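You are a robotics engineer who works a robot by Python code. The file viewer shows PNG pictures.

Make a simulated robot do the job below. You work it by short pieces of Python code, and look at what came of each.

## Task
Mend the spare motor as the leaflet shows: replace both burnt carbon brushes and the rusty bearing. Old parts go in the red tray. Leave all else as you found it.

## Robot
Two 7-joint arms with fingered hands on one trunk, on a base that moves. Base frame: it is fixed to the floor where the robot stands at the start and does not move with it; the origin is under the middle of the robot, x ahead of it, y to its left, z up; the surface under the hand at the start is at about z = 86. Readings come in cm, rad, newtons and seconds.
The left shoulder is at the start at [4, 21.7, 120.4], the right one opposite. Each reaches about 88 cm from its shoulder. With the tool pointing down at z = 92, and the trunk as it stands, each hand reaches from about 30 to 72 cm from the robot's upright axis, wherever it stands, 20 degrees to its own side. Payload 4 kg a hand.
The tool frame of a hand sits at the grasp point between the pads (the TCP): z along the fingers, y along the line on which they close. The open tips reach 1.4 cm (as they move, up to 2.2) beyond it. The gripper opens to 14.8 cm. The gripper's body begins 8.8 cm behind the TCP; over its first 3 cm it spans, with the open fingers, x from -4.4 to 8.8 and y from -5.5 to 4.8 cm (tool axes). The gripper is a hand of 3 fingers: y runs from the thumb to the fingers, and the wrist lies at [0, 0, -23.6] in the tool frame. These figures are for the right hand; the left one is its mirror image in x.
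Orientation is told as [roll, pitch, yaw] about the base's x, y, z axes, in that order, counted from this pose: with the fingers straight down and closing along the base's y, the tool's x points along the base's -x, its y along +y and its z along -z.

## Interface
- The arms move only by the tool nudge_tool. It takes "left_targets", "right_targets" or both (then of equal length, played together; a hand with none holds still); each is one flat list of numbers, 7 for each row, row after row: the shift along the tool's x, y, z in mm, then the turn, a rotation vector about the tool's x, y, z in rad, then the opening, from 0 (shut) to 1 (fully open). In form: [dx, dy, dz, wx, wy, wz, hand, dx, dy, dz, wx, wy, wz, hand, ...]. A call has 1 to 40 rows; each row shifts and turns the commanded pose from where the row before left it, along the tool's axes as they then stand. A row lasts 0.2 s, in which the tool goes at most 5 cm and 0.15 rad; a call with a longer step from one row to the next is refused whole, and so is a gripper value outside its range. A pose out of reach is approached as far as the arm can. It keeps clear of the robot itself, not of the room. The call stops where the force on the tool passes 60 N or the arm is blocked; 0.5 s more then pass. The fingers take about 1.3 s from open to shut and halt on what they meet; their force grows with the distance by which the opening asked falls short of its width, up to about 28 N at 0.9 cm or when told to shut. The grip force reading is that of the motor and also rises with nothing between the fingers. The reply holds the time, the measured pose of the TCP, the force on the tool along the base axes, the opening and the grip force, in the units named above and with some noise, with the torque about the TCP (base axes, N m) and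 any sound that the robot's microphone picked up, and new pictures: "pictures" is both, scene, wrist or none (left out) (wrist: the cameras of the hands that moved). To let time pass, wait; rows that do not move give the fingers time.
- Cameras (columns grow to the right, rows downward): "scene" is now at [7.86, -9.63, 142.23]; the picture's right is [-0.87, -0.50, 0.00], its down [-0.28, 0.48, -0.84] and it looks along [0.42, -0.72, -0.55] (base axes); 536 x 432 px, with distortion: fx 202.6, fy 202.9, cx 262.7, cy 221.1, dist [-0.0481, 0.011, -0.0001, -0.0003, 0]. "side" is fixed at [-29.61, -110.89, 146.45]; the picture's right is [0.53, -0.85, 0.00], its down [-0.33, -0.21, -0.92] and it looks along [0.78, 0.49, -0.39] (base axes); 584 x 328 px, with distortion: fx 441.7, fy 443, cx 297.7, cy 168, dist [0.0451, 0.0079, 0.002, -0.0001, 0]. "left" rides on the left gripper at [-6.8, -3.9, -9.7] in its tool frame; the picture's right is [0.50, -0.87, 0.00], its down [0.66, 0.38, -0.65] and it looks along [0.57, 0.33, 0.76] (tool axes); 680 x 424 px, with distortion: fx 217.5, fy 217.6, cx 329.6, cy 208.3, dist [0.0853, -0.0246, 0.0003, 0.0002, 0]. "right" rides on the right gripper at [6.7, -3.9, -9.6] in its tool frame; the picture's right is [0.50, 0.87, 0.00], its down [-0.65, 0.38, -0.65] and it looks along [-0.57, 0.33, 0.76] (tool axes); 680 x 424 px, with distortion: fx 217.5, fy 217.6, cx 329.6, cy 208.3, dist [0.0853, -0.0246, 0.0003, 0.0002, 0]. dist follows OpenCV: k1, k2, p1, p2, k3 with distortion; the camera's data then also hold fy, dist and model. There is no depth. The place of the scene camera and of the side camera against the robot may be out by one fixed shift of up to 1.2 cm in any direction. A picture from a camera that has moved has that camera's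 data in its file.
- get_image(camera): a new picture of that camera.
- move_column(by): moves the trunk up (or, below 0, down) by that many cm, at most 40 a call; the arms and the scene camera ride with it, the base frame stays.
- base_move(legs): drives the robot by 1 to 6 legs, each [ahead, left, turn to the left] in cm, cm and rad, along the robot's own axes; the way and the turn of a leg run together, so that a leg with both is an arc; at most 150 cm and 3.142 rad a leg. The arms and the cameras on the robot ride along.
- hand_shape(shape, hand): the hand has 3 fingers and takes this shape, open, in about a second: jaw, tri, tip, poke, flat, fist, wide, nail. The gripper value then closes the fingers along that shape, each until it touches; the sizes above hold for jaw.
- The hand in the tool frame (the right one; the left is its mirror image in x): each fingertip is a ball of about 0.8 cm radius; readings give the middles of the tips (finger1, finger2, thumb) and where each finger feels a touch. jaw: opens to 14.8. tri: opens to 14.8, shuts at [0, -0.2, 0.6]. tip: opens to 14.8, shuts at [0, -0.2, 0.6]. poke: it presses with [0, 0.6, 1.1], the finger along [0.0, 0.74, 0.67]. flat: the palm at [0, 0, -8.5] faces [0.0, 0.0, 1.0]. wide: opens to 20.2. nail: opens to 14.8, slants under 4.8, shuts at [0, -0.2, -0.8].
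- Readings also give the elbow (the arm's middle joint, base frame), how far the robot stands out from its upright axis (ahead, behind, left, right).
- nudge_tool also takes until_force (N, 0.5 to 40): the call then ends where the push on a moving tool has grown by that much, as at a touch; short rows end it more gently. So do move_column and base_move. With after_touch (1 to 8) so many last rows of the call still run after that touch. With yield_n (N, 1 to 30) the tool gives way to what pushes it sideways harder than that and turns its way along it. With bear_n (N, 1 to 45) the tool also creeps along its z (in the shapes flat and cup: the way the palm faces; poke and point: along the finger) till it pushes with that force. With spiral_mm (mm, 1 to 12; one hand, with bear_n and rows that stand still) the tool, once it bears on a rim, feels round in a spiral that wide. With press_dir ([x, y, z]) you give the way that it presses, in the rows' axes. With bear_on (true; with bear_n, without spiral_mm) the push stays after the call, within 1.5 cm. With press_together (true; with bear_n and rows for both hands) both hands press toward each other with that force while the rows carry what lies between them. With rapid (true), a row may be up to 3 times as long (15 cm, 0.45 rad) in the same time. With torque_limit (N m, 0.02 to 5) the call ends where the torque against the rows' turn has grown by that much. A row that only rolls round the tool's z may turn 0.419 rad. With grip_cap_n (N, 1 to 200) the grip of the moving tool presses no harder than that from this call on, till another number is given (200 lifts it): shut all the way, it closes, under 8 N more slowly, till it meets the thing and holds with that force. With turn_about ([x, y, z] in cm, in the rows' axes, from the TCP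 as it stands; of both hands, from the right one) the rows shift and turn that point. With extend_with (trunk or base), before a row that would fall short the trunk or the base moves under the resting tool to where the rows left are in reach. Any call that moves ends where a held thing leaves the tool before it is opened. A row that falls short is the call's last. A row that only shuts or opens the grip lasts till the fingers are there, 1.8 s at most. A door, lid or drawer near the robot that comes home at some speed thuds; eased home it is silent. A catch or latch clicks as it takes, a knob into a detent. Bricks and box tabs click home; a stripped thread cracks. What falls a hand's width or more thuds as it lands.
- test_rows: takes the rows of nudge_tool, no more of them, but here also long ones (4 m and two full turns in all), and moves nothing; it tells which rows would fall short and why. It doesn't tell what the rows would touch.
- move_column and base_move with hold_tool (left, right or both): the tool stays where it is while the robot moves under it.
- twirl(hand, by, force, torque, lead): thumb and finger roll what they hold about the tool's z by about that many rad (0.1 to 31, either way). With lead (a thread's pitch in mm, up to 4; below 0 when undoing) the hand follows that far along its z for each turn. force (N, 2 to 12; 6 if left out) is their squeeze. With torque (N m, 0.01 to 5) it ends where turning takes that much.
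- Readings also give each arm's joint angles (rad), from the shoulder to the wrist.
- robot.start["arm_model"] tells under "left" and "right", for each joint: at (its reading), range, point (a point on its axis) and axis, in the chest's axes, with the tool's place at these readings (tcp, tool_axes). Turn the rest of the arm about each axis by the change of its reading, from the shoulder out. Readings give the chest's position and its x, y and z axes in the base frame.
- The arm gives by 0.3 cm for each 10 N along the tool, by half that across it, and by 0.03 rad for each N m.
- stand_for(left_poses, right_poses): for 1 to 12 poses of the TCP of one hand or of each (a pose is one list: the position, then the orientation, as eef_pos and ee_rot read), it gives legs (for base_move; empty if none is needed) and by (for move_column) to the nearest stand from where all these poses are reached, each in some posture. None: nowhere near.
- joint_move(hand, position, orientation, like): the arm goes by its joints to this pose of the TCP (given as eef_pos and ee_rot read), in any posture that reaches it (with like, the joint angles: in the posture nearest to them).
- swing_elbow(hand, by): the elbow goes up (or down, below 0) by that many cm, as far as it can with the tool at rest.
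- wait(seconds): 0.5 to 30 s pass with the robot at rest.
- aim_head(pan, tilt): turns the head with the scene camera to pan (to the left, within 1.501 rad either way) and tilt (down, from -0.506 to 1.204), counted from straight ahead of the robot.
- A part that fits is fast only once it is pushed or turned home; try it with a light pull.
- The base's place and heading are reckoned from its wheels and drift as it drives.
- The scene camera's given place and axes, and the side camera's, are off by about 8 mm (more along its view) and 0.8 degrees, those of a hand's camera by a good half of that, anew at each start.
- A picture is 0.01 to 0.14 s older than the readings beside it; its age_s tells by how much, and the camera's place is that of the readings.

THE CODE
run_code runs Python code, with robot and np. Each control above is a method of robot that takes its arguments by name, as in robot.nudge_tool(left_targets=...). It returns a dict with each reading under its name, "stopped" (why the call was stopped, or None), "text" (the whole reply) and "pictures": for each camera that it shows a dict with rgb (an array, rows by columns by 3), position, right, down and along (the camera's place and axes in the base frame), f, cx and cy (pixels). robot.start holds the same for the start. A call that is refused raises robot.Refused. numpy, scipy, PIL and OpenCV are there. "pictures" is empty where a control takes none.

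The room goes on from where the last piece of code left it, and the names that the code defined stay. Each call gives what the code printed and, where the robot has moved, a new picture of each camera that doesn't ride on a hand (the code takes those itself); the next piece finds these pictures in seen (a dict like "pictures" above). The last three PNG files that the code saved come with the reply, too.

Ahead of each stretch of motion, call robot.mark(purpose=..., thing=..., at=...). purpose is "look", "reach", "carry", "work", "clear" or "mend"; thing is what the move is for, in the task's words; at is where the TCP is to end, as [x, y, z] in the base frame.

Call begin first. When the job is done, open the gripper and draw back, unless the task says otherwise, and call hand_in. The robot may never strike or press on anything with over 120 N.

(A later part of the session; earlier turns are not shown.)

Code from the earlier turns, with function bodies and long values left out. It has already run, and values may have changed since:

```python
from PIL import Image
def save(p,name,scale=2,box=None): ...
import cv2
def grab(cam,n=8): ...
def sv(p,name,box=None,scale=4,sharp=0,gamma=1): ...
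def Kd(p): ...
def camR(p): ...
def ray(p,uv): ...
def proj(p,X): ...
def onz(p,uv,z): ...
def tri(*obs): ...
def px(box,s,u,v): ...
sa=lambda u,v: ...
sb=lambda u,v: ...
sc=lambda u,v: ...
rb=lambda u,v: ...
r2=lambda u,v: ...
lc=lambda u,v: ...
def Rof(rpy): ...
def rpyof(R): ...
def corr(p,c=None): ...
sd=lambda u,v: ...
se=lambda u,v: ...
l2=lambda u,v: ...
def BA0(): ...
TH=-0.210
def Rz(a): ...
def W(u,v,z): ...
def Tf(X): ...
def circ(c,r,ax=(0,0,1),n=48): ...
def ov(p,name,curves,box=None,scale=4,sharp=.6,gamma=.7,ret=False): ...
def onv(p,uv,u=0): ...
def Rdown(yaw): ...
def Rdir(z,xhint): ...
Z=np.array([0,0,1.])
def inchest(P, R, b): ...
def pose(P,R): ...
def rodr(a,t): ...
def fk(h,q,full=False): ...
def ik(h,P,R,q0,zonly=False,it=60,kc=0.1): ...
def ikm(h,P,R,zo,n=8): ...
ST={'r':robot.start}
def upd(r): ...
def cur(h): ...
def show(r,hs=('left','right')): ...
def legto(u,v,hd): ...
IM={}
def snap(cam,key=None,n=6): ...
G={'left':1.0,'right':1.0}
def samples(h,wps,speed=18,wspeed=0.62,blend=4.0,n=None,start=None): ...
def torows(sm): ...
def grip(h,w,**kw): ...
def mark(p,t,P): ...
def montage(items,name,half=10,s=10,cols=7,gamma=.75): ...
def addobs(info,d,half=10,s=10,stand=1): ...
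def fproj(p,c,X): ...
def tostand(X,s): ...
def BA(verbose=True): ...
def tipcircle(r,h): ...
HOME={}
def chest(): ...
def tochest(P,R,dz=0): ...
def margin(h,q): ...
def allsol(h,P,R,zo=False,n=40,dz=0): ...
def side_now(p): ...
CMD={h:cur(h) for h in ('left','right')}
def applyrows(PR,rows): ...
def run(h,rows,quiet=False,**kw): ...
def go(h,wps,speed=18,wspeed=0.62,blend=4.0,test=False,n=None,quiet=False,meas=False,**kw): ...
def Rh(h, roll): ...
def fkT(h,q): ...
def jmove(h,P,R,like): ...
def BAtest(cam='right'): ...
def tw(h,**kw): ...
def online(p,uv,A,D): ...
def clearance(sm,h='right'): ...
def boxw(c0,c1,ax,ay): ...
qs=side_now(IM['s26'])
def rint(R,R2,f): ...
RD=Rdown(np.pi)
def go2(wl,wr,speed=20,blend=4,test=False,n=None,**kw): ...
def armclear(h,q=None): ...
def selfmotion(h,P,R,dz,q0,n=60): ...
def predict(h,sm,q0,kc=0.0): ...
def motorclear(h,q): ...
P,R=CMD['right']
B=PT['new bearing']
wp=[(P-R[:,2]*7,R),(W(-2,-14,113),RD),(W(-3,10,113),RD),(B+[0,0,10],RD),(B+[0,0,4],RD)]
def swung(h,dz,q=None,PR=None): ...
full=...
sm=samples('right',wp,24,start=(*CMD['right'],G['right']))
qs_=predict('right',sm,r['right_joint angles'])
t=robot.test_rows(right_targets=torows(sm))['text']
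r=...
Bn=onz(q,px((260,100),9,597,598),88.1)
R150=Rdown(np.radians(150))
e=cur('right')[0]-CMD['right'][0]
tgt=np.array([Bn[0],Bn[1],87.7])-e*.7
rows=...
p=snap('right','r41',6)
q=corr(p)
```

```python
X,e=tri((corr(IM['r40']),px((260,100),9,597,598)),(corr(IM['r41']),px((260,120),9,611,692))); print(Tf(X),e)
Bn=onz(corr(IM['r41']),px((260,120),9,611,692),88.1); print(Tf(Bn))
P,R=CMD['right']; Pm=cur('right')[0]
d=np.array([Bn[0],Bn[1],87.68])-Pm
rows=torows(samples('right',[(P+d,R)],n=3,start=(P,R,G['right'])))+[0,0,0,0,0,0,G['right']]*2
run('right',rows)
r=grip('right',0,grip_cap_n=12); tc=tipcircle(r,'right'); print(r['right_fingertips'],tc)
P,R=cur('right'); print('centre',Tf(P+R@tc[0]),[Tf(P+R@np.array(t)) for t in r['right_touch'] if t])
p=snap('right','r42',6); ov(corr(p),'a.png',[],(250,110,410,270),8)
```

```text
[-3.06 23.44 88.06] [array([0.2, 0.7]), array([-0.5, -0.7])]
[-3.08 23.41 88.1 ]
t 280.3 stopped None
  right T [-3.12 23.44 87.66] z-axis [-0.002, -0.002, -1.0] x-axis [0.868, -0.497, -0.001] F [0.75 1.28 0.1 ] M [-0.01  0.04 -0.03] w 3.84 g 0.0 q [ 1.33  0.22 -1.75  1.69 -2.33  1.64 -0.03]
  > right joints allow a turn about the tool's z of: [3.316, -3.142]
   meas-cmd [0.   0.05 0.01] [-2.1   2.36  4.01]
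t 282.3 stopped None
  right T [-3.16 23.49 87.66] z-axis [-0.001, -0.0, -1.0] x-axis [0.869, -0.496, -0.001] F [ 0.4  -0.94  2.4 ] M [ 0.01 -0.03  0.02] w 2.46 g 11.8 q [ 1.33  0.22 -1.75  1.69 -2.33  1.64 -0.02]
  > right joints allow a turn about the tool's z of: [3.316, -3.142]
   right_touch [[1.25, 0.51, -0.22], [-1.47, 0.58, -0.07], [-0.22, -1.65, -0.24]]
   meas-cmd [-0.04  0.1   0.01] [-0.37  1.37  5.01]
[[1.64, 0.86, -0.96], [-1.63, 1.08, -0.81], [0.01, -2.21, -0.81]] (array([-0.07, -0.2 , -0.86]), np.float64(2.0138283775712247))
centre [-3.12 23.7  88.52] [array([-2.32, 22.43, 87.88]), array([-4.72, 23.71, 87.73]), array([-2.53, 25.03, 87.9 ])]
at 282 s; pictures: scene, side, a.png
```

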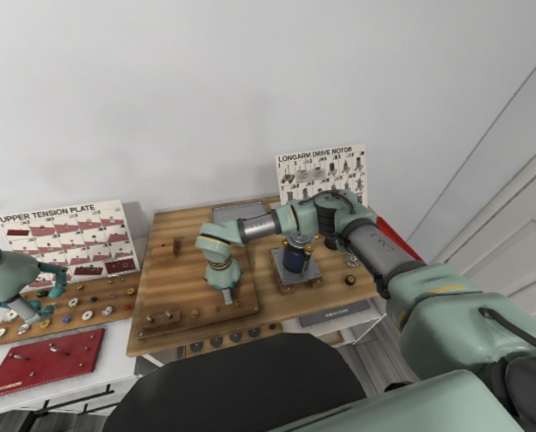

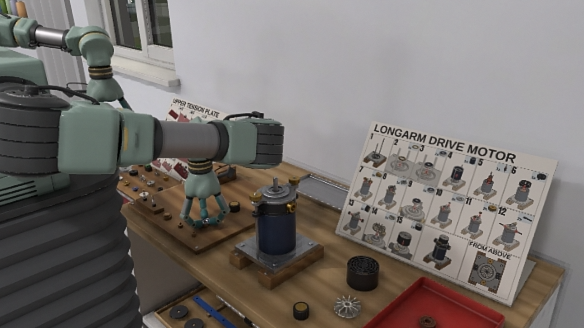

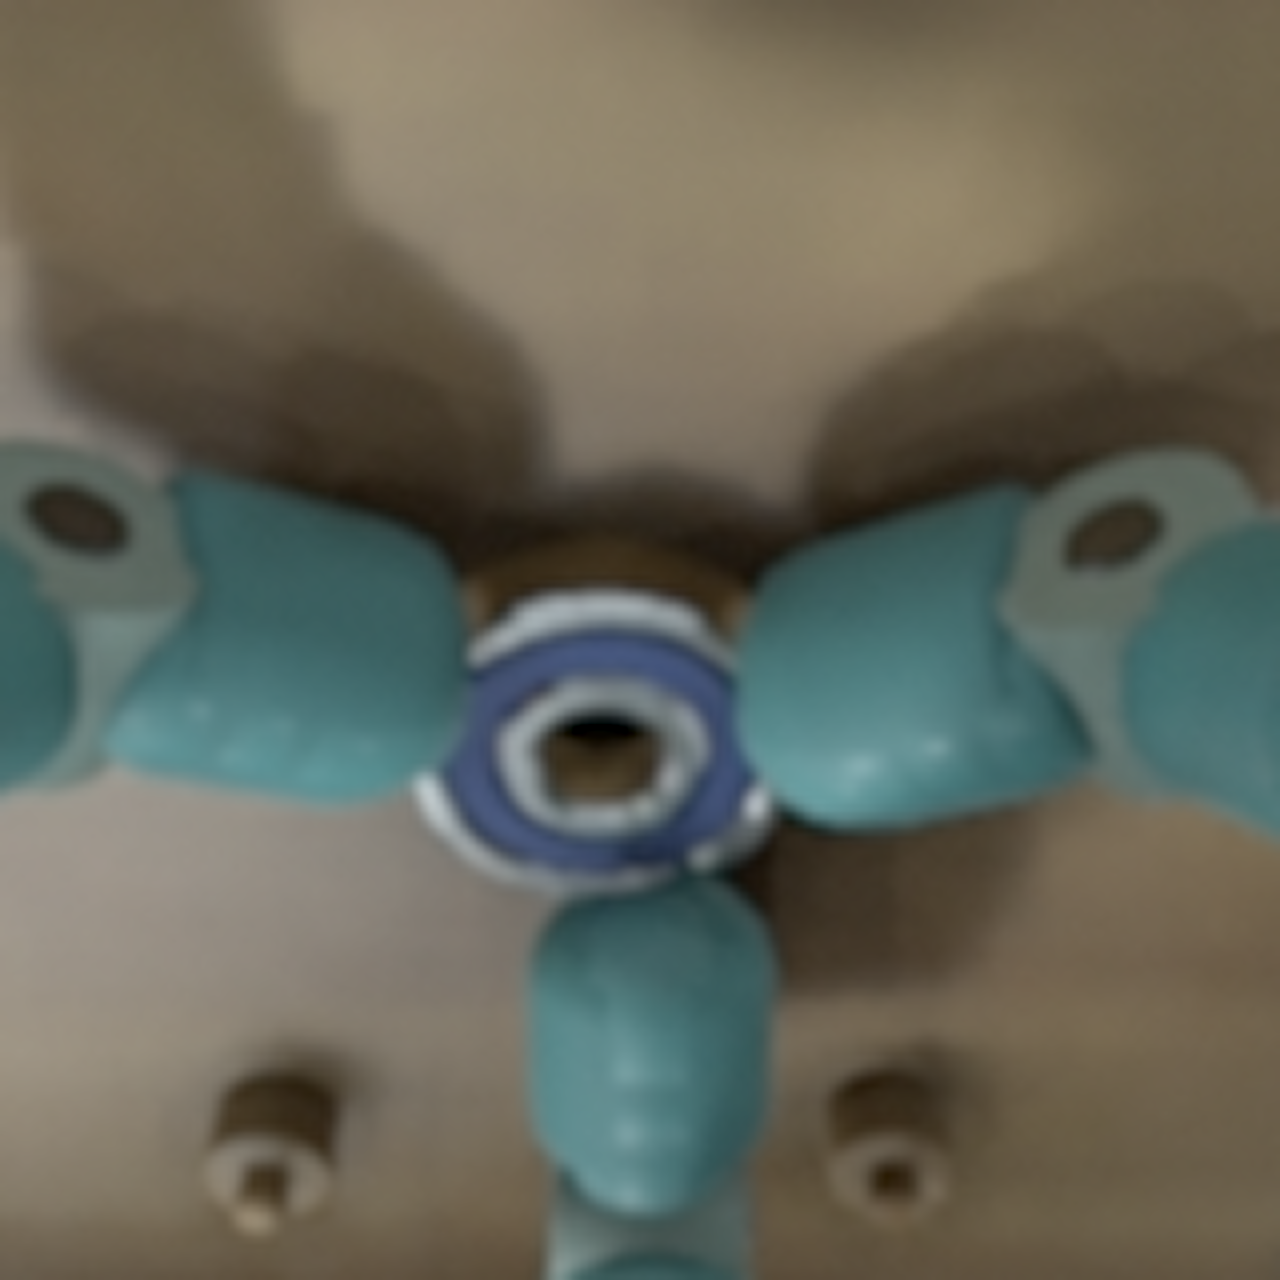

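```python
show(ST['r'])
print(Tf(HOME['brg'][0]))
sv(IM['r42'],'a.png',(250,110,410,260),6,sharp=.6,gamma=.8)
sv(IM['r31'],'b.png',(250,110,410,260),6,sharp=.6,gamma=.8)
sv(IM['r30'],'c.png',(250,110,410,260),6,sharp=.6,gamma=.8)
for k in ['r29','r30','r31','r32','r42']:
    st=IM[k]['st']; print(k,Tf(st['right_eef_pos']),st['right_gripper_width'],st['right_fingertips'],st['right_joint angles'])
wps=[(W(-3.16,23.49,93),R150),(W(-3,21,109),R150),(W(-0.05,-0.1,112),RD),(W(-0.05,-0.1,108.6),RD)]
go('right',wps,test=True)
sm=samples('right',wps,18,.62,4,start=(*CMD['right'],G['right']))
qs=predict('right',sm,ST['r']['right_joint angles'])
for s,q in zip(sm,qs): print(Tf(s[0]),np.round(q,2),motorclear('right',q))
```

```text
t 282.3 stopped None
  left T [ -7.9   60.07 105.62] z-axis [-0.0, -0.012, -1.0] x-axis [1.0, -0.006, -0.0] F [0.29 0.57 0.8 ] M [ 0.02  0.02 -0.05] w 2.4 g 0.1 q [ 2.12  1.22 -2.15  2.1  -1.96  1.7   1.86]
  right T [-3.16 23.49 87.66] z-axis [-0.001, -0.0, -1.0] x-axis [0.869, -0.496, -0.001] F [ 0.4  -0.94  2.4 ] M [ 0.01 -0.03  0.02] w 2.46 g 11.8 q [ 1.33  0.22 -1.75  1.69 -2.33  1.64 -0.02]
  > right joints allow a turn about the tool's z of: [3.316, -3.142]
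   right_touch [[1.25, 0.51, -0.22], [-1.47, 0.58, -0.07], [-0.22, -1.65, -0.24]]
Traceback (most recent call last):
  File "code83", line 3, in <module>
    print(Tf(HOME['brg'][0]))
          ~~^^^^^^^^^^^^^^^^
  File "code7", line 5, in Tf
    def Tf(X): return (np.array(X)-M0)@Rz(TH)
                       ~~~~~~~~^^^
ValueError: setting an array element with a sequence. The requested array has an inhomogeneous shape after 2 dimensions. The detected shape was (2, 3) + inhomogeneous part.
at 282 s; pictures: none, as the robot has not moved
```

```python
for k,v in HOME.items():
    try: print(k,Tf(v[0]),np.round(v[1][:,0]@Rz(TH),2),np.round(v[1][:,2]@Rz(TH),2))
    except Exception as e: print(k,'..',[ (Tf(x[0])) for x in v])
sv(IM['r42'],'a.png',(250,110,410,260),6,sharp=.6,gamma=.8)
sv(IM['r31'],'b.png',(250,110,410,260),6,sharp=.6,gamma=.8)
sv(IM['r30'],'c.png',(250,110,410,260),6,sharp=.6,gamma=.8)
for k in ['r29','r30','r31','r32','r42']:
    st=IM[k]['st']; print(k,Tf(st['right_eef_pos']),st['right_gripper_width'],st['right_fingertips'],st['right_joint angles'])
wps=[(W(-3.16,23.49,93),R150),(W(-3,21,109),R150),(W(-0.05,-0.1,112),RD),(W(-0.05,-0.1,108.6),RD)]
go('right',wps,test=True)
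sm=samples('right',wps,18,.62,4,start=(*CMD['right'],G['right']))
qs=predict('right',sm,ST['r']['right_joint angles'])
for s,q in zip(sm,qs): print(Tf(s[0]),np.round(q,2),motorclear('right',q))
```

```text
cover .. [array([ -0.09,   0.16, 106.21]), array([-52.6 ,  51.12,   0.53])]
cover_park [  7.22 -18.49  88.85] [-1.  0. -0.] [ 0. -0. -1.]
fan .. [array([  0.16,  -0.13, 105.73]), array([-52.44,  51.44,   0.59])]
fan_park .. [array([ -1.61, -22.08,  87.51]), array([-52.5 ,  51.41,   0.59])]
capR .. [array([  0.1 ,  -6.18, 101.79]), array([-52.64,  51.17,   0.56])]
capR_off .. [array([ -0.  ,  -7.11, 101.59]), array([-52.42,  51.22,   0.51])]
capR_park .. [array([ -9.29, -16.38,  87.65]), array([-52.52,  51.19,   0.6 ])]
brushR .. [array([  0.05,  -5.46, 101.66]), array([  0.03,  -5.42, 101.68])]
brg .. [array([ -0.05,  -0.1 , 104.18]), array([ -0.06,  -0.11, 104.13]), array([-52.54,  51.11,  -0.93])]
capL .. [array([ -0.02,   6.34, 101.45]), array([-52.59,  51.25,   0.56])]
capL_off .. [array([  0.25,   7.14, 101.58]), array([-52.6 ,  51.2 ,   0.54])]
capL_park .. [array([ 6.91, 24.09, 88.99]), array([-52.58,  51.12,   0.56])]
brushL .. [array([ -0.01,   5.51, 101.64]), array([  0.1 ,   5.59, 101.58])]
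r29 [  0.2   -0.02 108.87] 3.89 [[2.37, 1.29, -0.8], [-2.42, 1.4, -0.83], [0.05, -2.69, -0.81]] [1.679, 0.766, -1.307, 1.836, -2.321, 2.403, -1.375]
r30 [  0.03  -0.12 104.24] 3.89 [[2.37, 1.29, -0.8], [-2.42, 1.4, -0.83], [0.05, -2.69, -0.81]] [1.559, 0.785, -1.279, 1.887, -2.367, 2.34, -1.326]
r31 [ -0.05  -0.1  104.18] 2.67 [[1.69, 1.01, -0.99], [-1.77, 1.0, -0.91], [-0.02, -2.24, -0.88]] [1.555, 0.784, -1.279, 1.887, -2.367, 2.337, -1.325]
r32 [ -0.04  -0.07 105.21] 2.61 [[1.65, 0.96, -0.91], [-1.56, 1.03, -0.88], [-0.02, -2.24, -0.88]] [1.585, 0.785, -1.285, 1.88, -2.354, 2.354, -1.335]
r42 [-3.16 23.49 87.66] 2.46 [[1.64, 0.86, -0.96], [-1.63, 1.08, -0.81], [0.01, -2.21, -0.81]] [1.332, 0.216, -1.751, 1.688, -2.33, 1.644, -0.024]
15 every row is in reach
right fingertips at the last pose, as now bent (base frame): [[42.0, -62.4, 109.6], [38.8, -61.9, 109.5], [41.1, -59.0, 109.5]]
[-3.12 23.39 87.65] [ 1.33  0.22 -1.75  1.69 -2.33  1.64 -0.02] (array([ -7.57,  -3.23, 117.72]), np.float64(11.5))
[-3.13 23.42 89.14] [ 1.35  0.23 -1.74  1.7  -2.31  1.66 -0.03] (array([ -7.43,  -3.58, 118.5 ]), np.float64(12.3))
[-3.15 23.42 92.1 ] [ 1.41  0.23 -1.72  1.74 -2.28  1.7  -0.03] (array([ -7.07,  -3.83, 120.46]), np.float64(14.0))
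[-3.14 23.1  95.49] [ 1.47  0.25 -1.69  1.78 -2.23  1.75 -0.04] (array([ -6.83,  -4.35, 122.74]), np.float64(16.1))
[-3.1  22.58 98.86] [ 1.53  0.27 -1.66  1.81 -2.19  1.79 -0.06] (array([ -6.77,  -5.  , 125.04]), np.float64(18.4))
[ -3.07  22.05 102.23] [ 1.59  0.28 -1.63  1.82 -2.14  1.83 -0.08] (array([ -6.85,  -5.59, 127.34]), np.float64(20.8))
[ -3.03  21.51 105.59] [ 1.65  0.3  -1.6   1.83 -2.09  1.88 -0.11] (array([ -7.08,  -6.13, 129.64]), np.float64(23.3))
[ -2.87  20.18 108.14] [ 1.7   0.33 -1.58  1.84 -2.05  1.9  -0.17] (array([ -7.57,  -7.36, 131.47]), np.float64(25.3))
[ -2.53  17.65 109.45] [ 1.74  0.4  -1.59  1.86 -2.02  1.91 -0.28] (array([ -8.41,  -9.66, 132.55]), np.float64(26.5))
[ -2.07  14.32 109.95] [ 1.76  0.48 -1.61  1.89 -2.    1.9  -0.42] (array([ -9.62, -12.58, 133.12]), np.float64(27.0))
[ -1.6   10.98 110.43] [ 1.79  0.57 -1.63  1.9  -1.99  1.9  -0.57] (array([-11.04, -15.32, 133.64]), np.float64(27.4))
[ -1.13   7.63 110.9 ] [ 1.82  0.64 -1.66  1.9  -1.97  1.9  -0.74] (array([-12.63, -17.83, 134.11]), np.float64(27.7))
[ -0.66   4.28 111.38] [ 1.85  0.72 -1.69  1.9  -1.96  1.9  -0.91] (array([-14.33, -20.09, 134.52]), np.float64(28.0))
[ -0.2    0.99 111.78] [ 1.88  0.79 -1.73  1.88 -1.95  1.9  -1.08] (array([-16.02, -22.03, 134.82]), np.float64(28.3))
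[ -0.05  -0.1  110.08] [ 1.85  0.81 -1.74  1.88 -1.97  1.87 -1.12] (array([-16.39, -22.76, 133.86]), np.float64(26.7))
[ -0.05  -0.1  108.6 ] [ 1.82  0.82 -1.75  1.89 -1.99  1.84 -1.1 ] (array([-16.26, -22.84, 133.01]), np.float64(25.2))
at 282 s; pictures: scene, side, a.png, b.png, c.png
```

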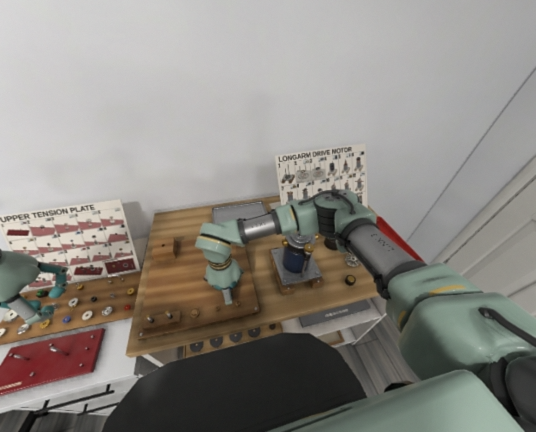

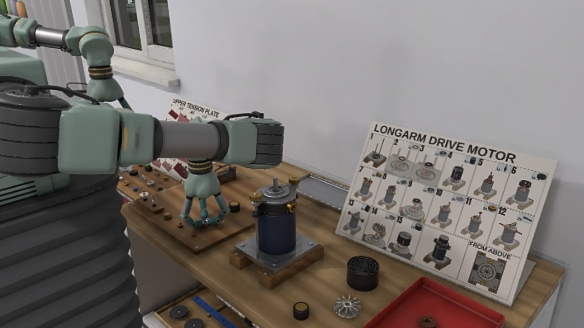

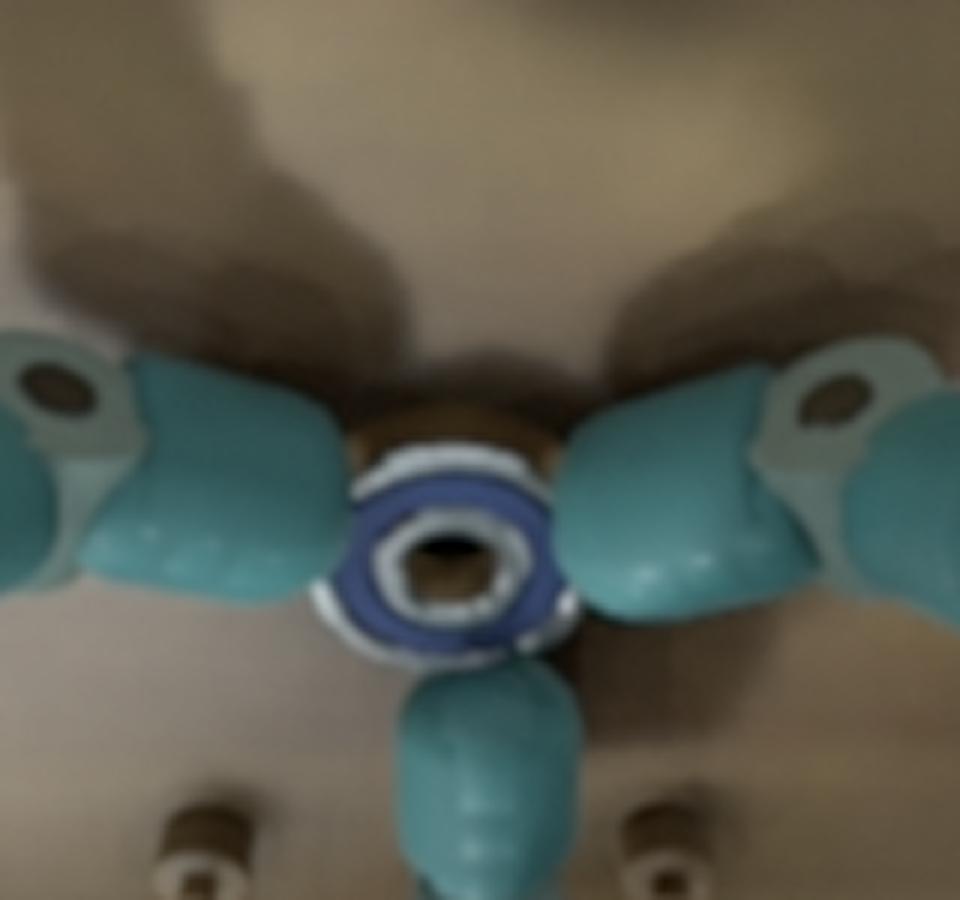

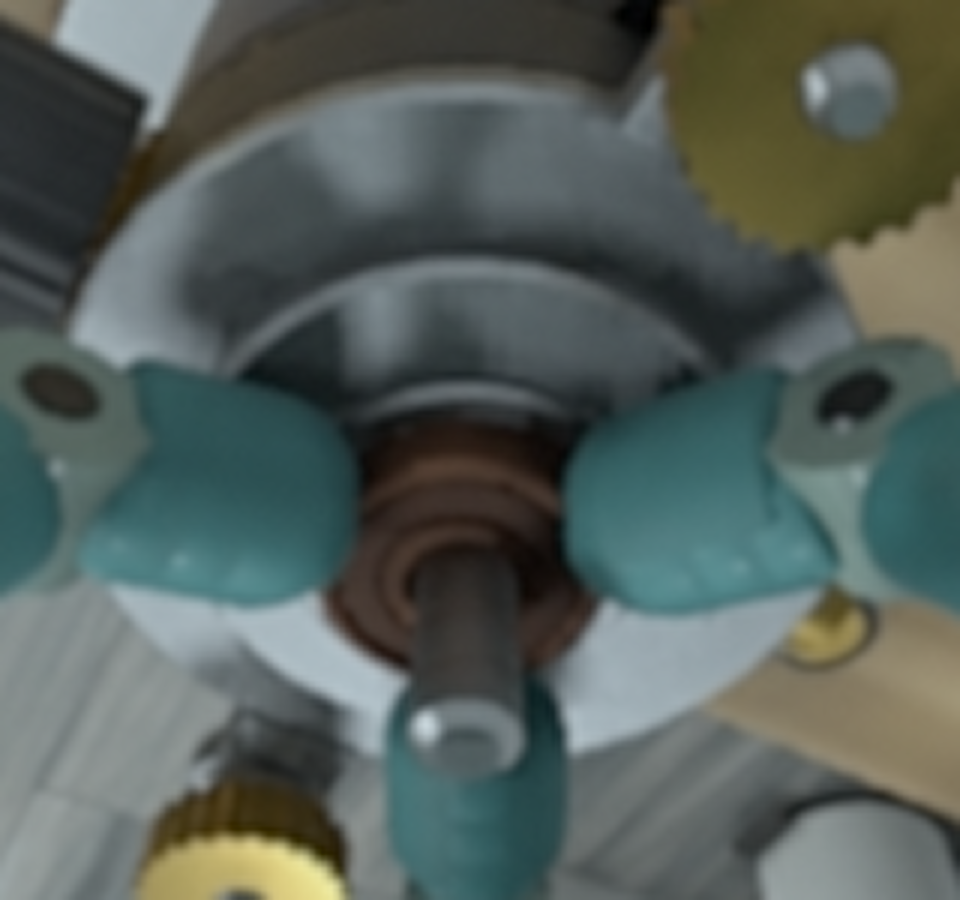

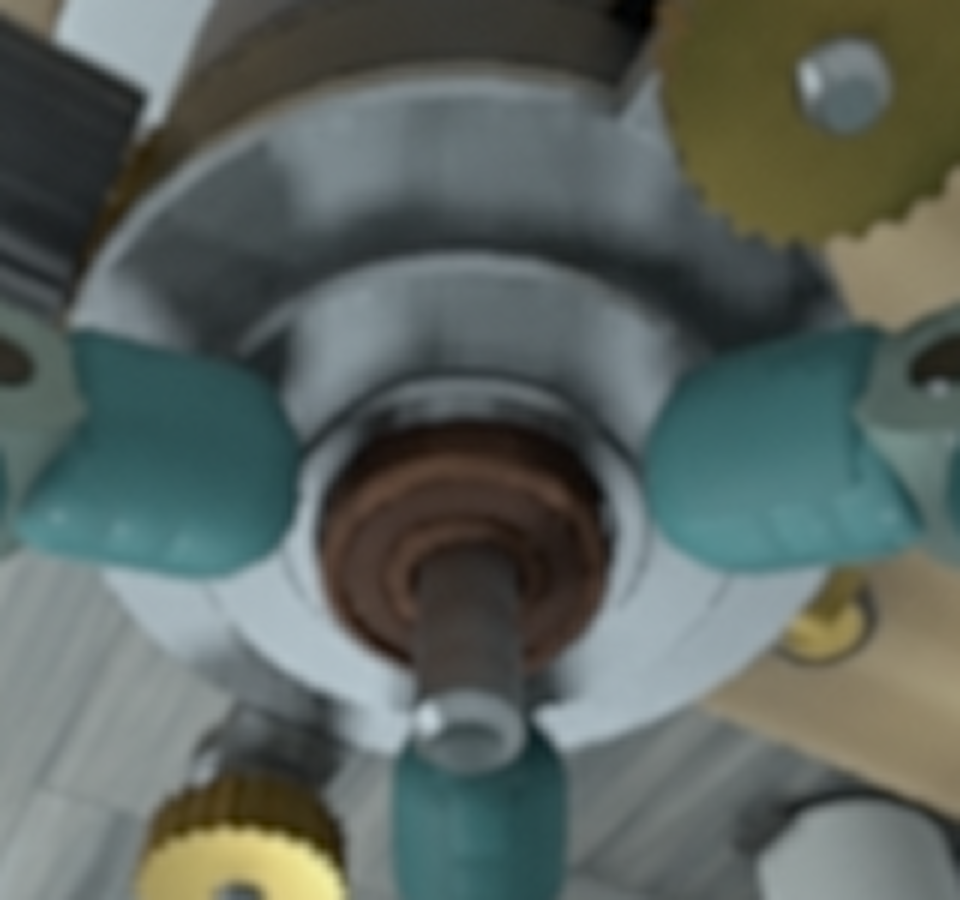

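```python
mark('carry','new bearing',W(0,-0.1,104.18))
P0=CMD['right'][0]
wps=[(P0+Z*6,R150),(W(-3,20,109.5),R150),(W(-0.02,-0.1,111),RD),(W(-0.02,-0.1,108.4),RD)]
sm=samples('right',wps,17,.62,4,start=(*CMD['right'],G['right']))
# gentle start
sm=[sm[0],(P0+Z*0.5,R150,0)]+sm[1:]
rows=torows(sm)+[0,0,0,0,0,0,0]
r=run('right',rows,grip_cap_n=12)
p=snap('right','r43')
print(r['right_fingertips'])
sv(p,'a.png',(250,110,410,260),6,sharp=.6,gamma=.8)
sv(p,'b.png',None,2,gamma=.8)
```

```text
t 286.1 stopped None
  right T [ -0.07  -0.13 108.42] z-axis [0.003, -0.001, -1.0] x-axis [1.0, 0.005, 0.003] F [ 0.67 -0.27 -0.3 ] M [-0.03 -0.01  0.01] w 2.37 g 11.7 q [ 1.82  0.81 -1.75  1.91 -2.    1.83 -1.07]
  > right joints allow a turn about the tool's z of: [4.538, -1.92]
   right_touch [[1.19, 0.5, -0.23], [-1.42, 0.63, -0.18], [-0.08, -1.73, -0.13]]
   meas-cmd [-0.05 -0.03  0.02] [-0.99 -3.    5.41]
[[1.47, 0.89, -0.97], [-1.63, 1.08, -0.81], [0.01, -2.21, -0.81]]
at 286 s; pictures: scene, side, a.png, b.png
```

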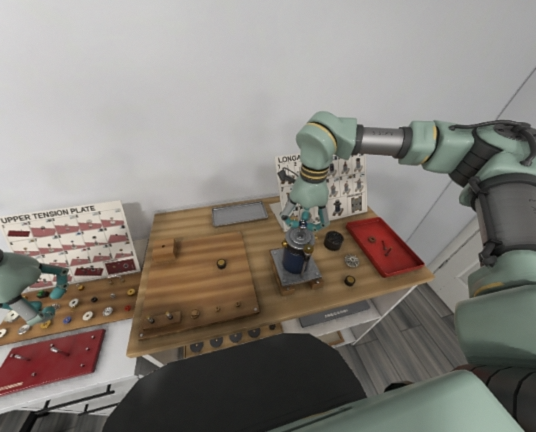

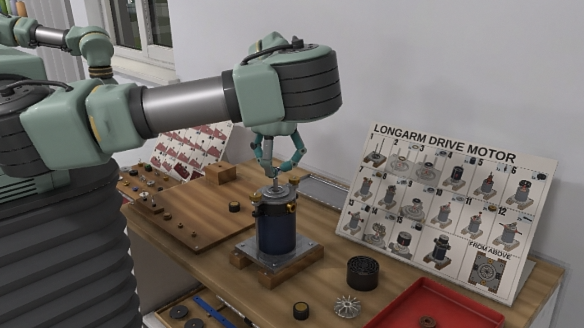

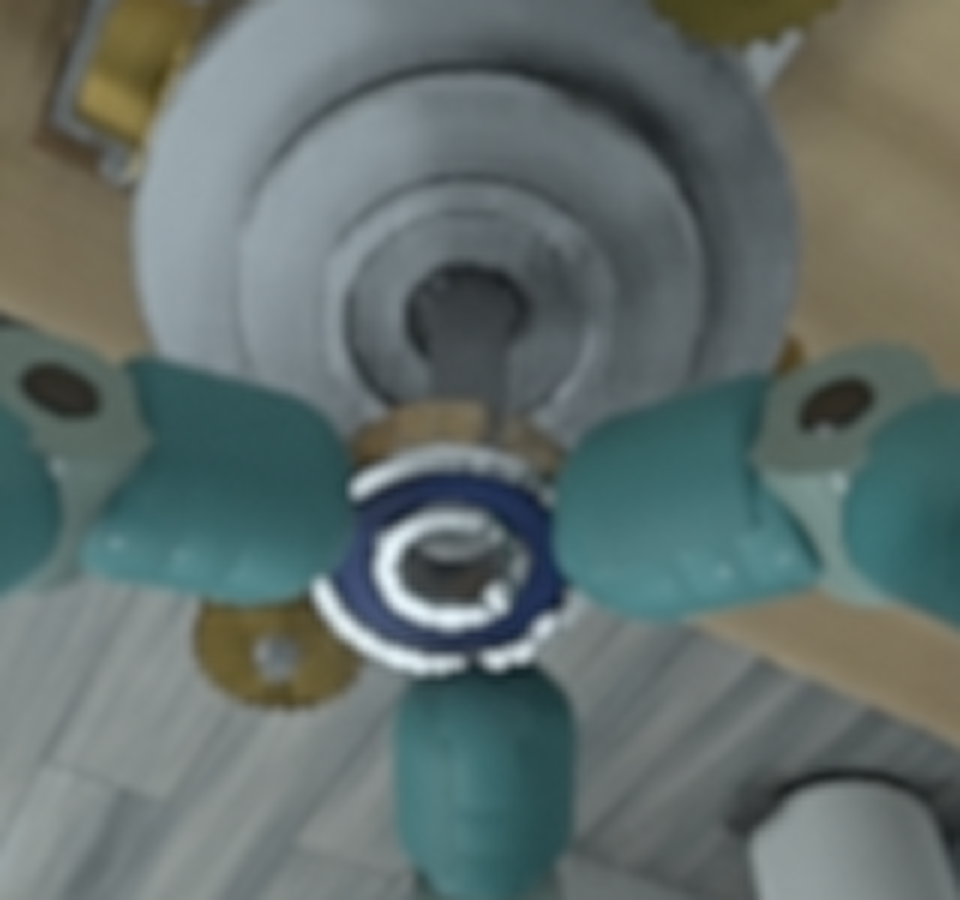

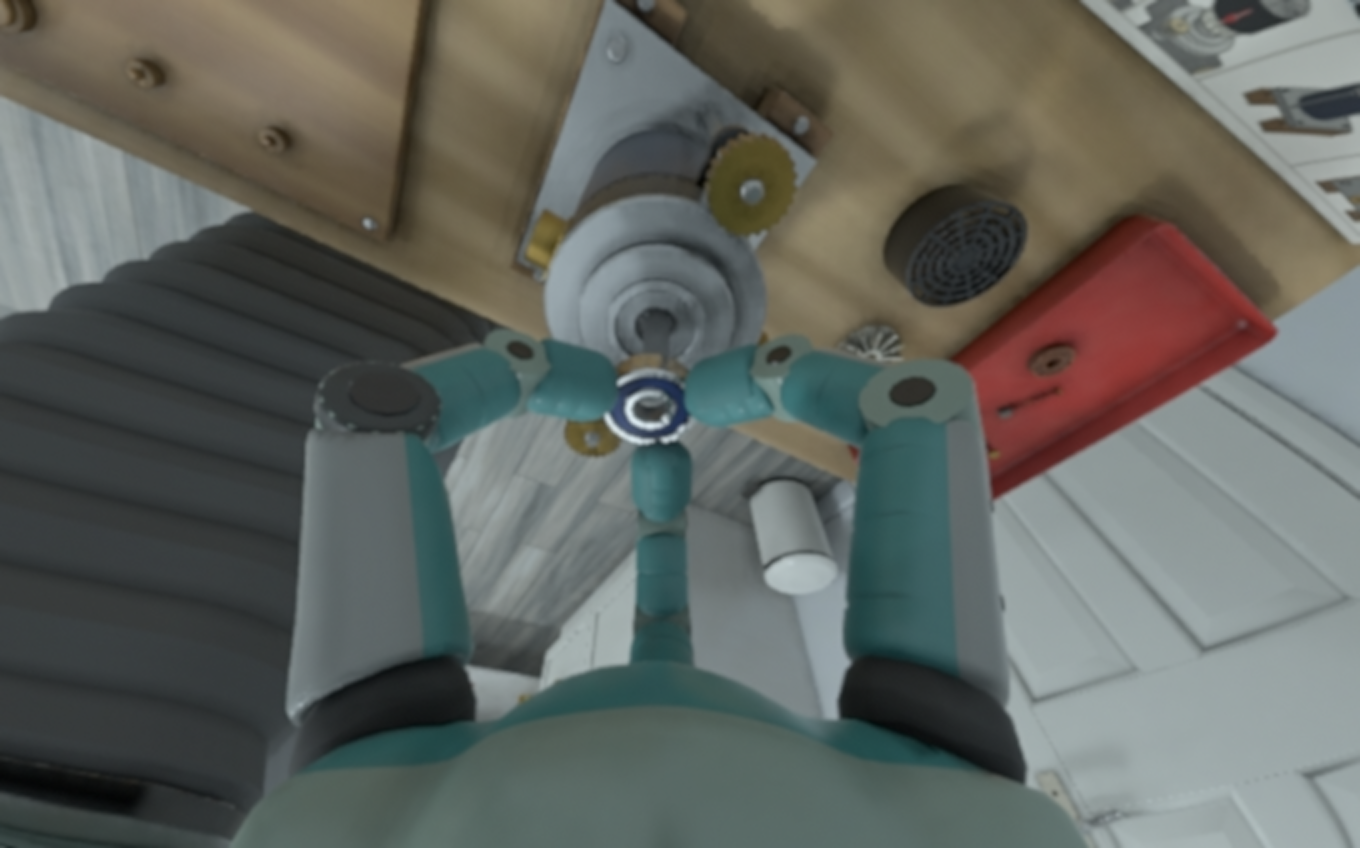

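```python
p=corr(IM['r43']); box=(280,125,376,235)
P=cur('right')[0]
for dz in (0.3,0.45,0.6):
    print(dz,Tf(onz(p,px((250,110),6,452,568),P[2]+dz)))
print(Tf(onz(p,px((250,110),6,470,310),104.0)))
c=onz(p,px((250,110),6,452,568),P[2]+0.45)
ov(p,'a.png',[circ(W(0,0,104),2.0,Z),circ(W(0,0,103.8),3.1,Z),circ(W(0,0,106.95),.5,Z),circ(c,1.4,Z),circ(c-Z*.9,1.4,Z),circ(c,.5,Z),circ(c-Z*.9,.5,Z)],(270,110,390,235),8)
p=corr(IM['r30'])
ov(p,'b.png',[circ(W(0,0,104),2.0,Z),circ(W(0,0,103.8),3.1,Z),circ(W(0,0,106.95),.5,Z),circ(W(0,0,104.6),1.4,Z),circ(W(0,0,103.7),1.4,Z)],(270,130,390,255),8)
```

```text
0.3 [ -0.09   0.1  108.72]
0.45 [  0.02   0.16 108.87]
0.6 [  0.13   0.22 109.02]
[  0.26   0.09 104.  ]
at 286 s; pictures: a.png, b.png
```

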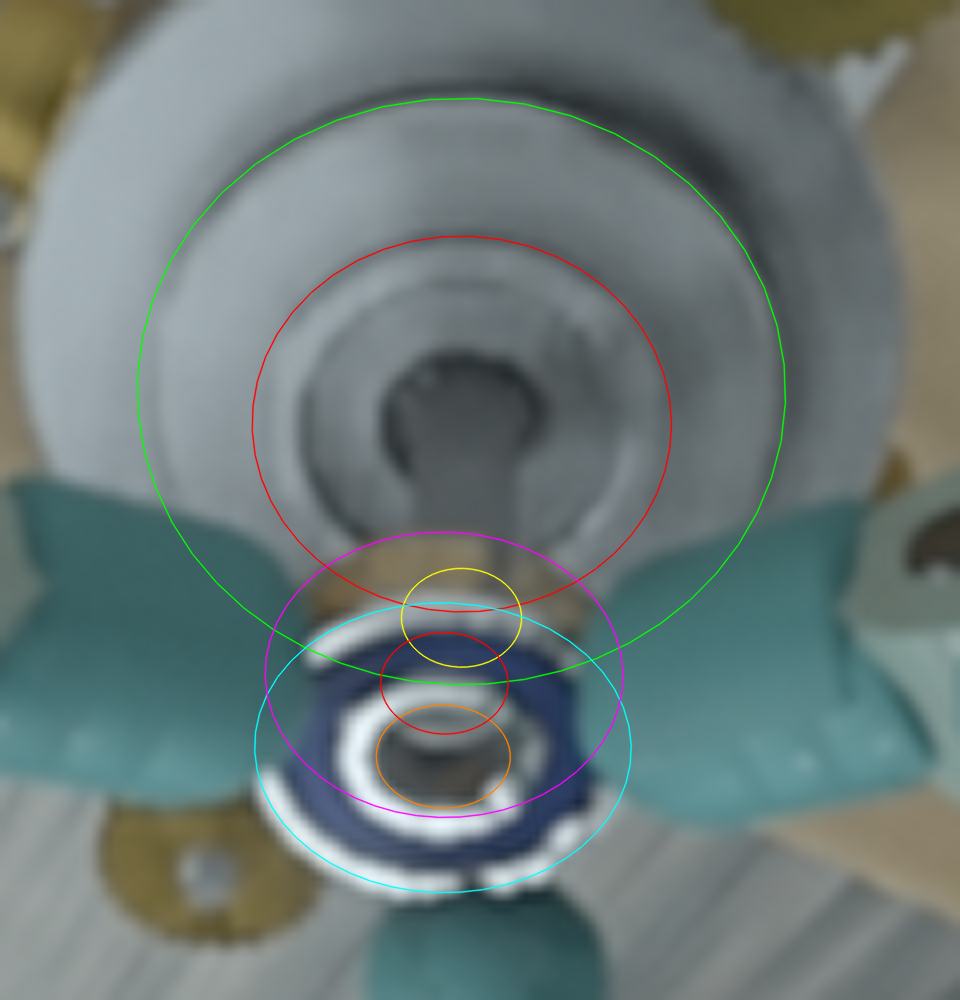

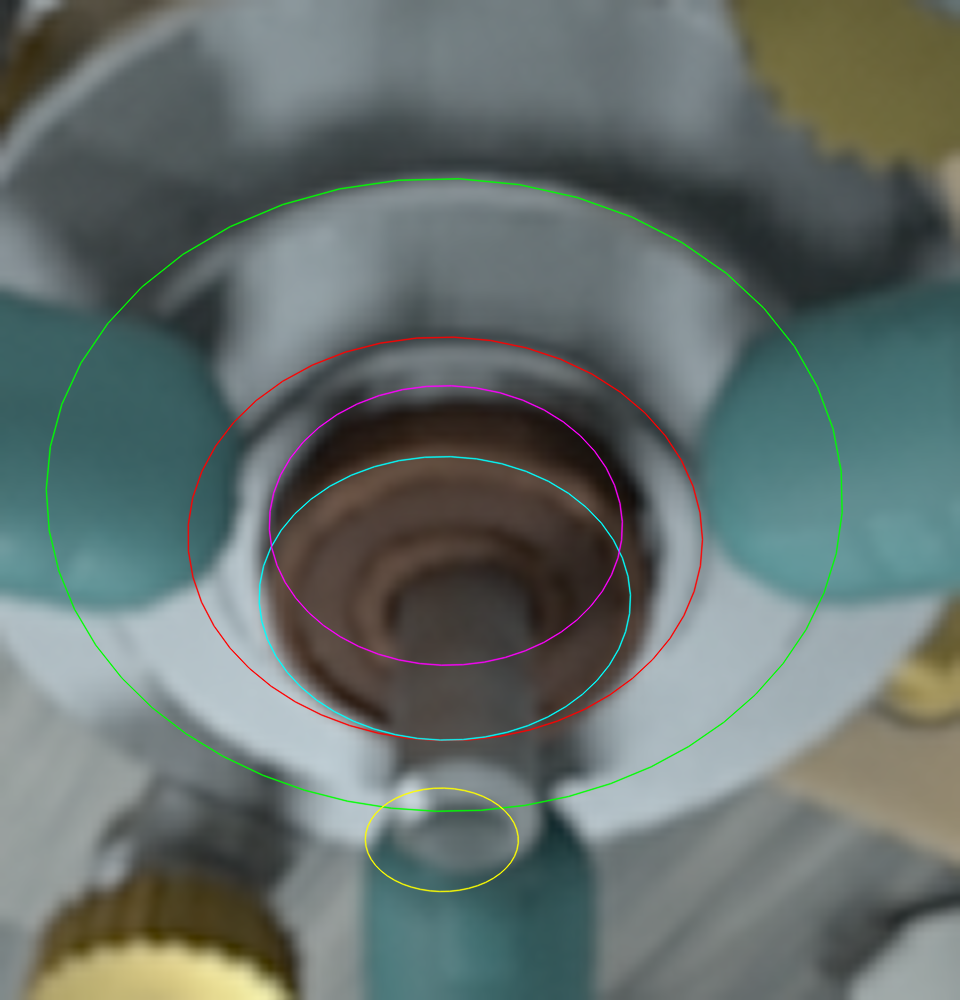

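```python
mark('work','new bearing',W(0.08,-0.22,104.18))
r=go('right',[(W(0.10,-0.22,107.7),RD),(W(0.10,-0.22,104.0),RD)],speed=2.2,blend=0.3,until_force=6)
p=snap('right','r44')
print(r['right_fingertips'])
sv(p,'a.png',(250,110,410,260),6,sharp=.6,gamma=.8)
```

```text
t 288.8 stopped None
  right T [  0.11  -0.17 104.49] z-axis [0.009, -0.002, -1.0] x-axis [1.0, 0.005, 0.009] F [ 0.81 -1.87  5.1 ] M [-0.02 -0.   -0.07] w 2.31 g 11.9 q [ 1.73  0.82 -1.76  1.92 -2.05  1.75 -1.03]
  > right joints allow a turn about the tool's z of: [4.538, -2.094]
   right_touch [[1.17, 0.54, -0.14], [-1.41, 0.58, -0.08], [-0.21, -1.67, -0.06]]
   meas-cmd [0.01 0.05 0.49] [-1.98 -9.01  5.4 ]
[[1.49, 0.9, -0.77], [-1.72, 0.98, -0.8], [0.01, -2.21, -0.81]]
at 289 s; pictures: scene, side, a.png
```

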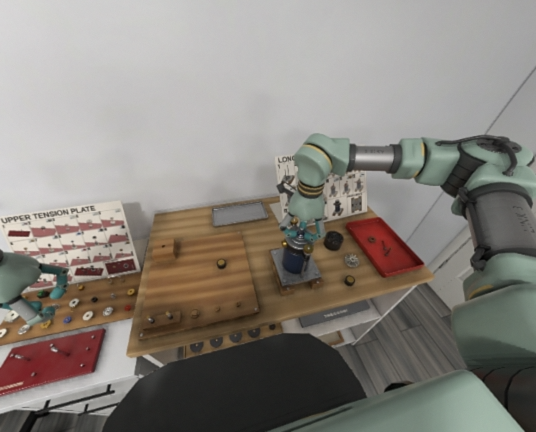

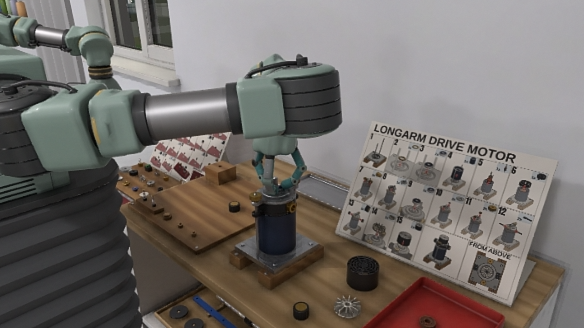

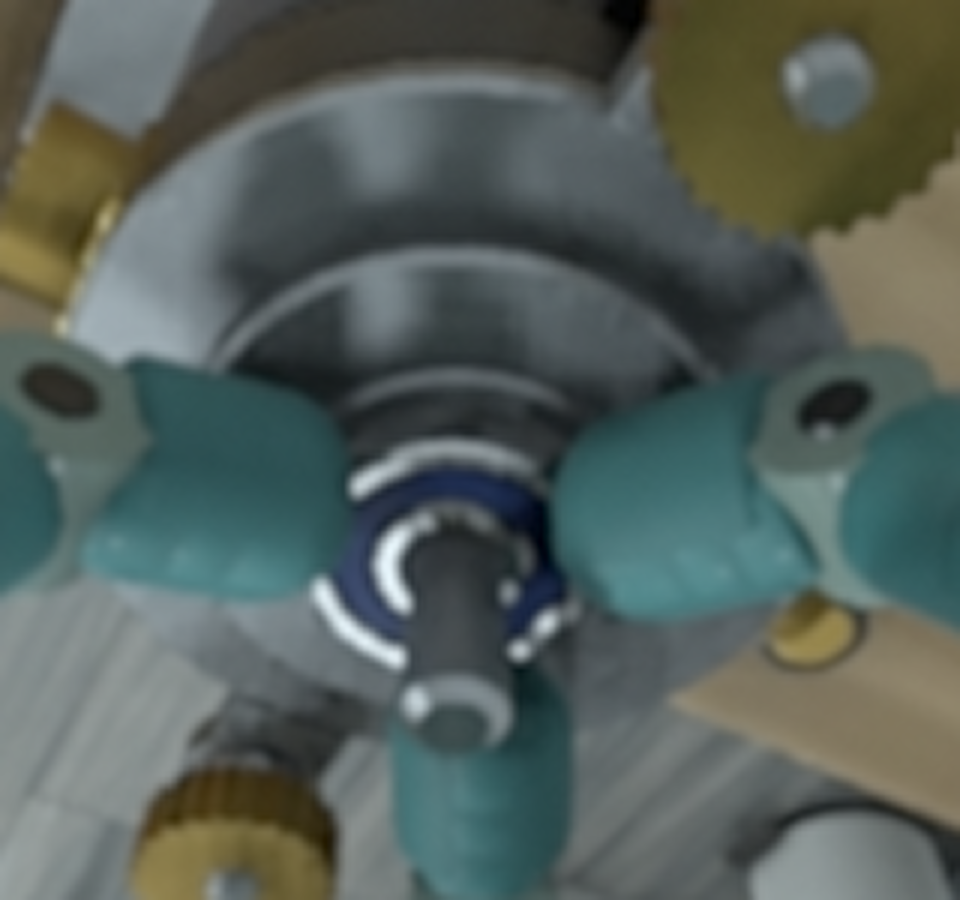

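```python
r=run('right',[0.3,0.4,0,0,0,0,0]+[0,0,0,0,0,0,0]*6,bear_n=14)
p=snap('right','r45')
print(r['right_fingertips'])
sv(p,'a.png',(250,110,410,260),6,sharp=.6,gamma=.8)
```

```text
t 290.5 stopped None
  right T [  0.12  -0.1  104.27] z-axis [0.01, 0.002, -1.0] x-axis [1.0, 0.006, 0.01] F [-1.06  0.18 12.3 ] M [ 0.06 -0.02  0.01] w 2.53 g 12.9 q [ 1.73  0.82 -1.76  1.92 -2.05  1.75 -1.03]
  > right joints allow a turn about the tool's z of: [4.538, -2.094]
   right_touch [[1.22, 0.55, -0.16], [-1.36, 0.63, -0.23], [-0.06, -1.66, -0.21]]
   meas-cmd [0. 0. 0.] [0. 0. 0.]
[[1.48, 1.0, -0.82], [-1.68, 1.08, -0.87], [0.0, -2.19, -0.93]]
at 291 s; pictures: scene, side, a.png
```

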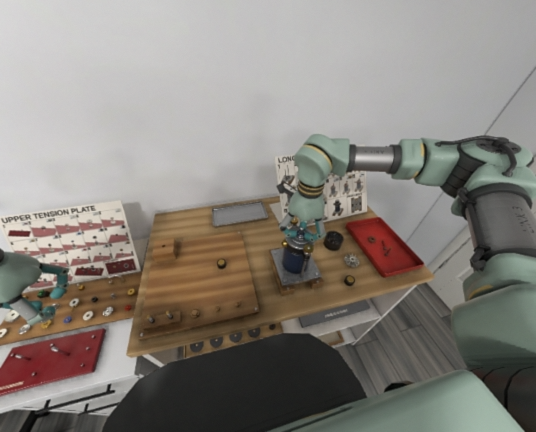

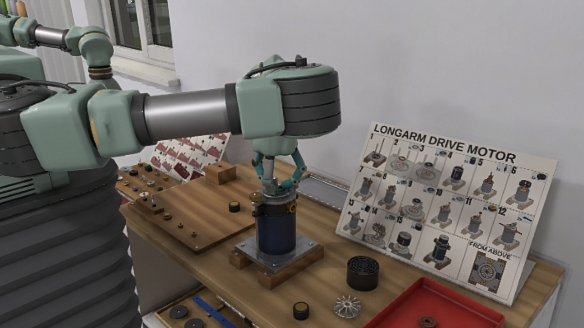

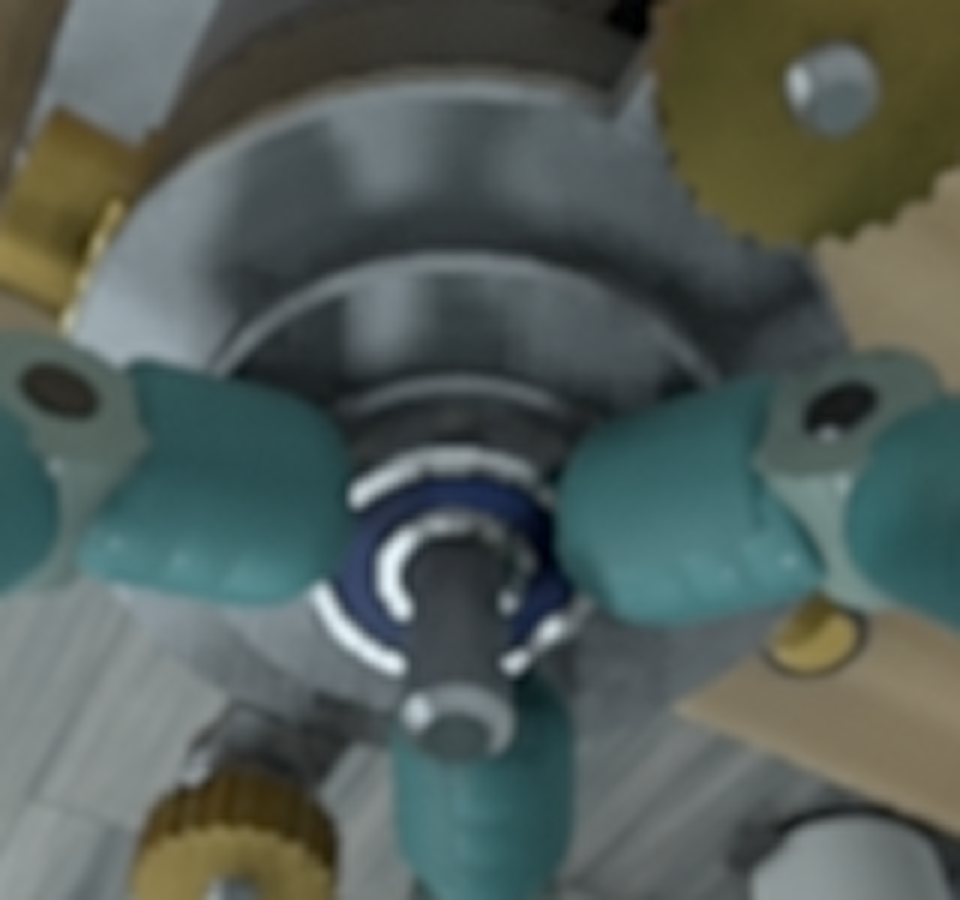

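```python
def prof(p,x0,x1,y0,y1):
    a=p['rgbf'][y0:y1,x0:x1].mean(1); return a
ims=[]
for k in ['r31','r44','r45']:
    p=IM[k]; a=p['rgbf'][145:245,295:360]
    a=cv2.resize(a,None,fx=8,fy=8,interpolation=cv2.INTER_CUBIC); a=a+.8*(a-cv2.GaussianBlur(a,(0,0),7))
    a=np.ascontiguousarray((255*(np.clip(a,0,255)/255)**.6).astype(np.uint8))
    for y in range(0,800,80): cv2.line(a,(0,y),(20,y),(255,0,0),1); cv2.putText(a,str(y),(22,y+5),0,.5,(255,255,0))
    ims.append(a)
Image.fromarray(np.hstack(ims)).save('a.png')
for k in ['r30','r31','r43','r44','r45']:
    print(k,np.round(IM[k]['rgbf'][140:245,325:329].mean((1,2))).astype(int).tolist())
```

```text
r30 [87, 83, 79, 73, 66, 58, 53, 48, 43, 37, 35, 49, 78, 101, 106, 98, 91, 89, 88, 87, 86, 84, 83, 82, 80, 79, 76, 70, 66, 63, 59, 48, 50, 73, 86, 83, 77, 73, 62, 41, 21, 14, 15, 18, 20, 27, 37, 44, 45, 41, 36, 36, 38, 38, 36, 31, 29, 33, 37, 33, 25, 22, 24, 27, 29, 30, 32, 32, 33, 33, 35, 38, 40, 42, 44, 45, 44, 43, 43, 45, 46, 48, 48, 50, 60, 82, 101, 108, 108, 97, 75, 57, 57, 64, 70, 72, 73, 73, 67, 57, 53, 55, 60, 65, 70]
r31 [63, 62, 60, 57, 54, 50, 46, 43, 41, 38, 34, 34, 51, 79, 100, 101, 87, 76, 73, 72, 70, 66, 61, 57, 53, 51, 47, 42, 38, 37, 36, 33, 29, 48, 74, 80, 60, 37, 28, 24, 19, 17, 17, 18, 20, 26, 36, 43, 43, 38, 32, 32, 34, 34, 34, 29, 23, 26, 32, 29, 20, 14, 15, 19, 22, 24, 26, 28, 30, 31, 33, 34, 36, 38, 40, 41, 42, 42, 43, 42, 42, 43, 44, 45, 46, 51, 68, 90, 100, 100, 92, 74, 61, 63, 69, 70, 70, 71, 72, 73, 72, 71, 72, 74, 76]
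r43 [76, 89, 93, 92, 86, 78, 82, 87, 87, 84, 82, 81, 76, 59, 40, 29, 31, 35, 38, 41, 43, 43, 45, 46, 48, 50, 52, 54, 56, 57, 57, 57, 57, 57, 56, 57, 64, 75, 81, 82, 80, 79, 80, 88, 110, 125, 117, 98, 70, 44, 39, 41, 44, 52, 73, 111, 143, 139, 107, 82, 80, 87, 82, 57, 36, 35, 39, 42, 44, 52, 86, 152, 203, 195, 137, 75, 47, 43, 56, 91, 107, 81, 47, 40, 45, 49, 53, 57, 61, 65, 68, 71, 73, 76, 78, 81, 84, 87, 88, 89, 90, 89, 89, 89, 86]
r44 [50, 49, 47, 45, 41, 38, 37, 35, 35, 36, 49, 76, 96, 95, 78, 62, 56, 55, 53, 50, 47, 45, 46, 46, 44, 42, 40, 39, 37, 35, 39, 59, 74, 70, 53, 40, 36, 35, 33, 31, 28, 27, 43, 86, 120, 115, 85, 58, 41, 34, 36, 36, 38, 50, 63, 64, 55, 40, 28, 26, 29, 33, 35, 35, 37, 38, 41, 43, 45, 47, 49, 50, 51, 52, 53, 53, 54, 54, 54, 54, 54, 59, 79, 102, 113, 112, 101, 78, 58, 53, 53, 53, 52, 52, 54, 60, 69, 76, 80, 82, 84, 87, 88, 89, 87]
r45 [51, 49, 47, 46, 43, 41, 40, 39, 38, 36, 36, 49, 75, 95, 96, 80, 64, 59, 57, 54, 49, 45, 44, 44, 44, 42, 40, 39, 37, 36, 34, 35, 52, 70, 72, 56, 40, 36, 37, 39, 37, 31, 27, 36, 77, 118, 128, 109, 78, 48, 34, 36, 38, 40, 49, 66, 82, 86, 67, 38, 24, 26, 30, 32, 34, 35, 36, 39, 41, 43, 45, 47, 48, 49, 50, 50, 51, 51, 51, 52, 52, 52, 54, 65, 87, 105, 111, 106, 89, 67, 56, 54, 54, 54, 54, 54, 57, 65, 73, 78, 81, 83, 85, 87, 88]
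at 291 s; pictures: a.png
```

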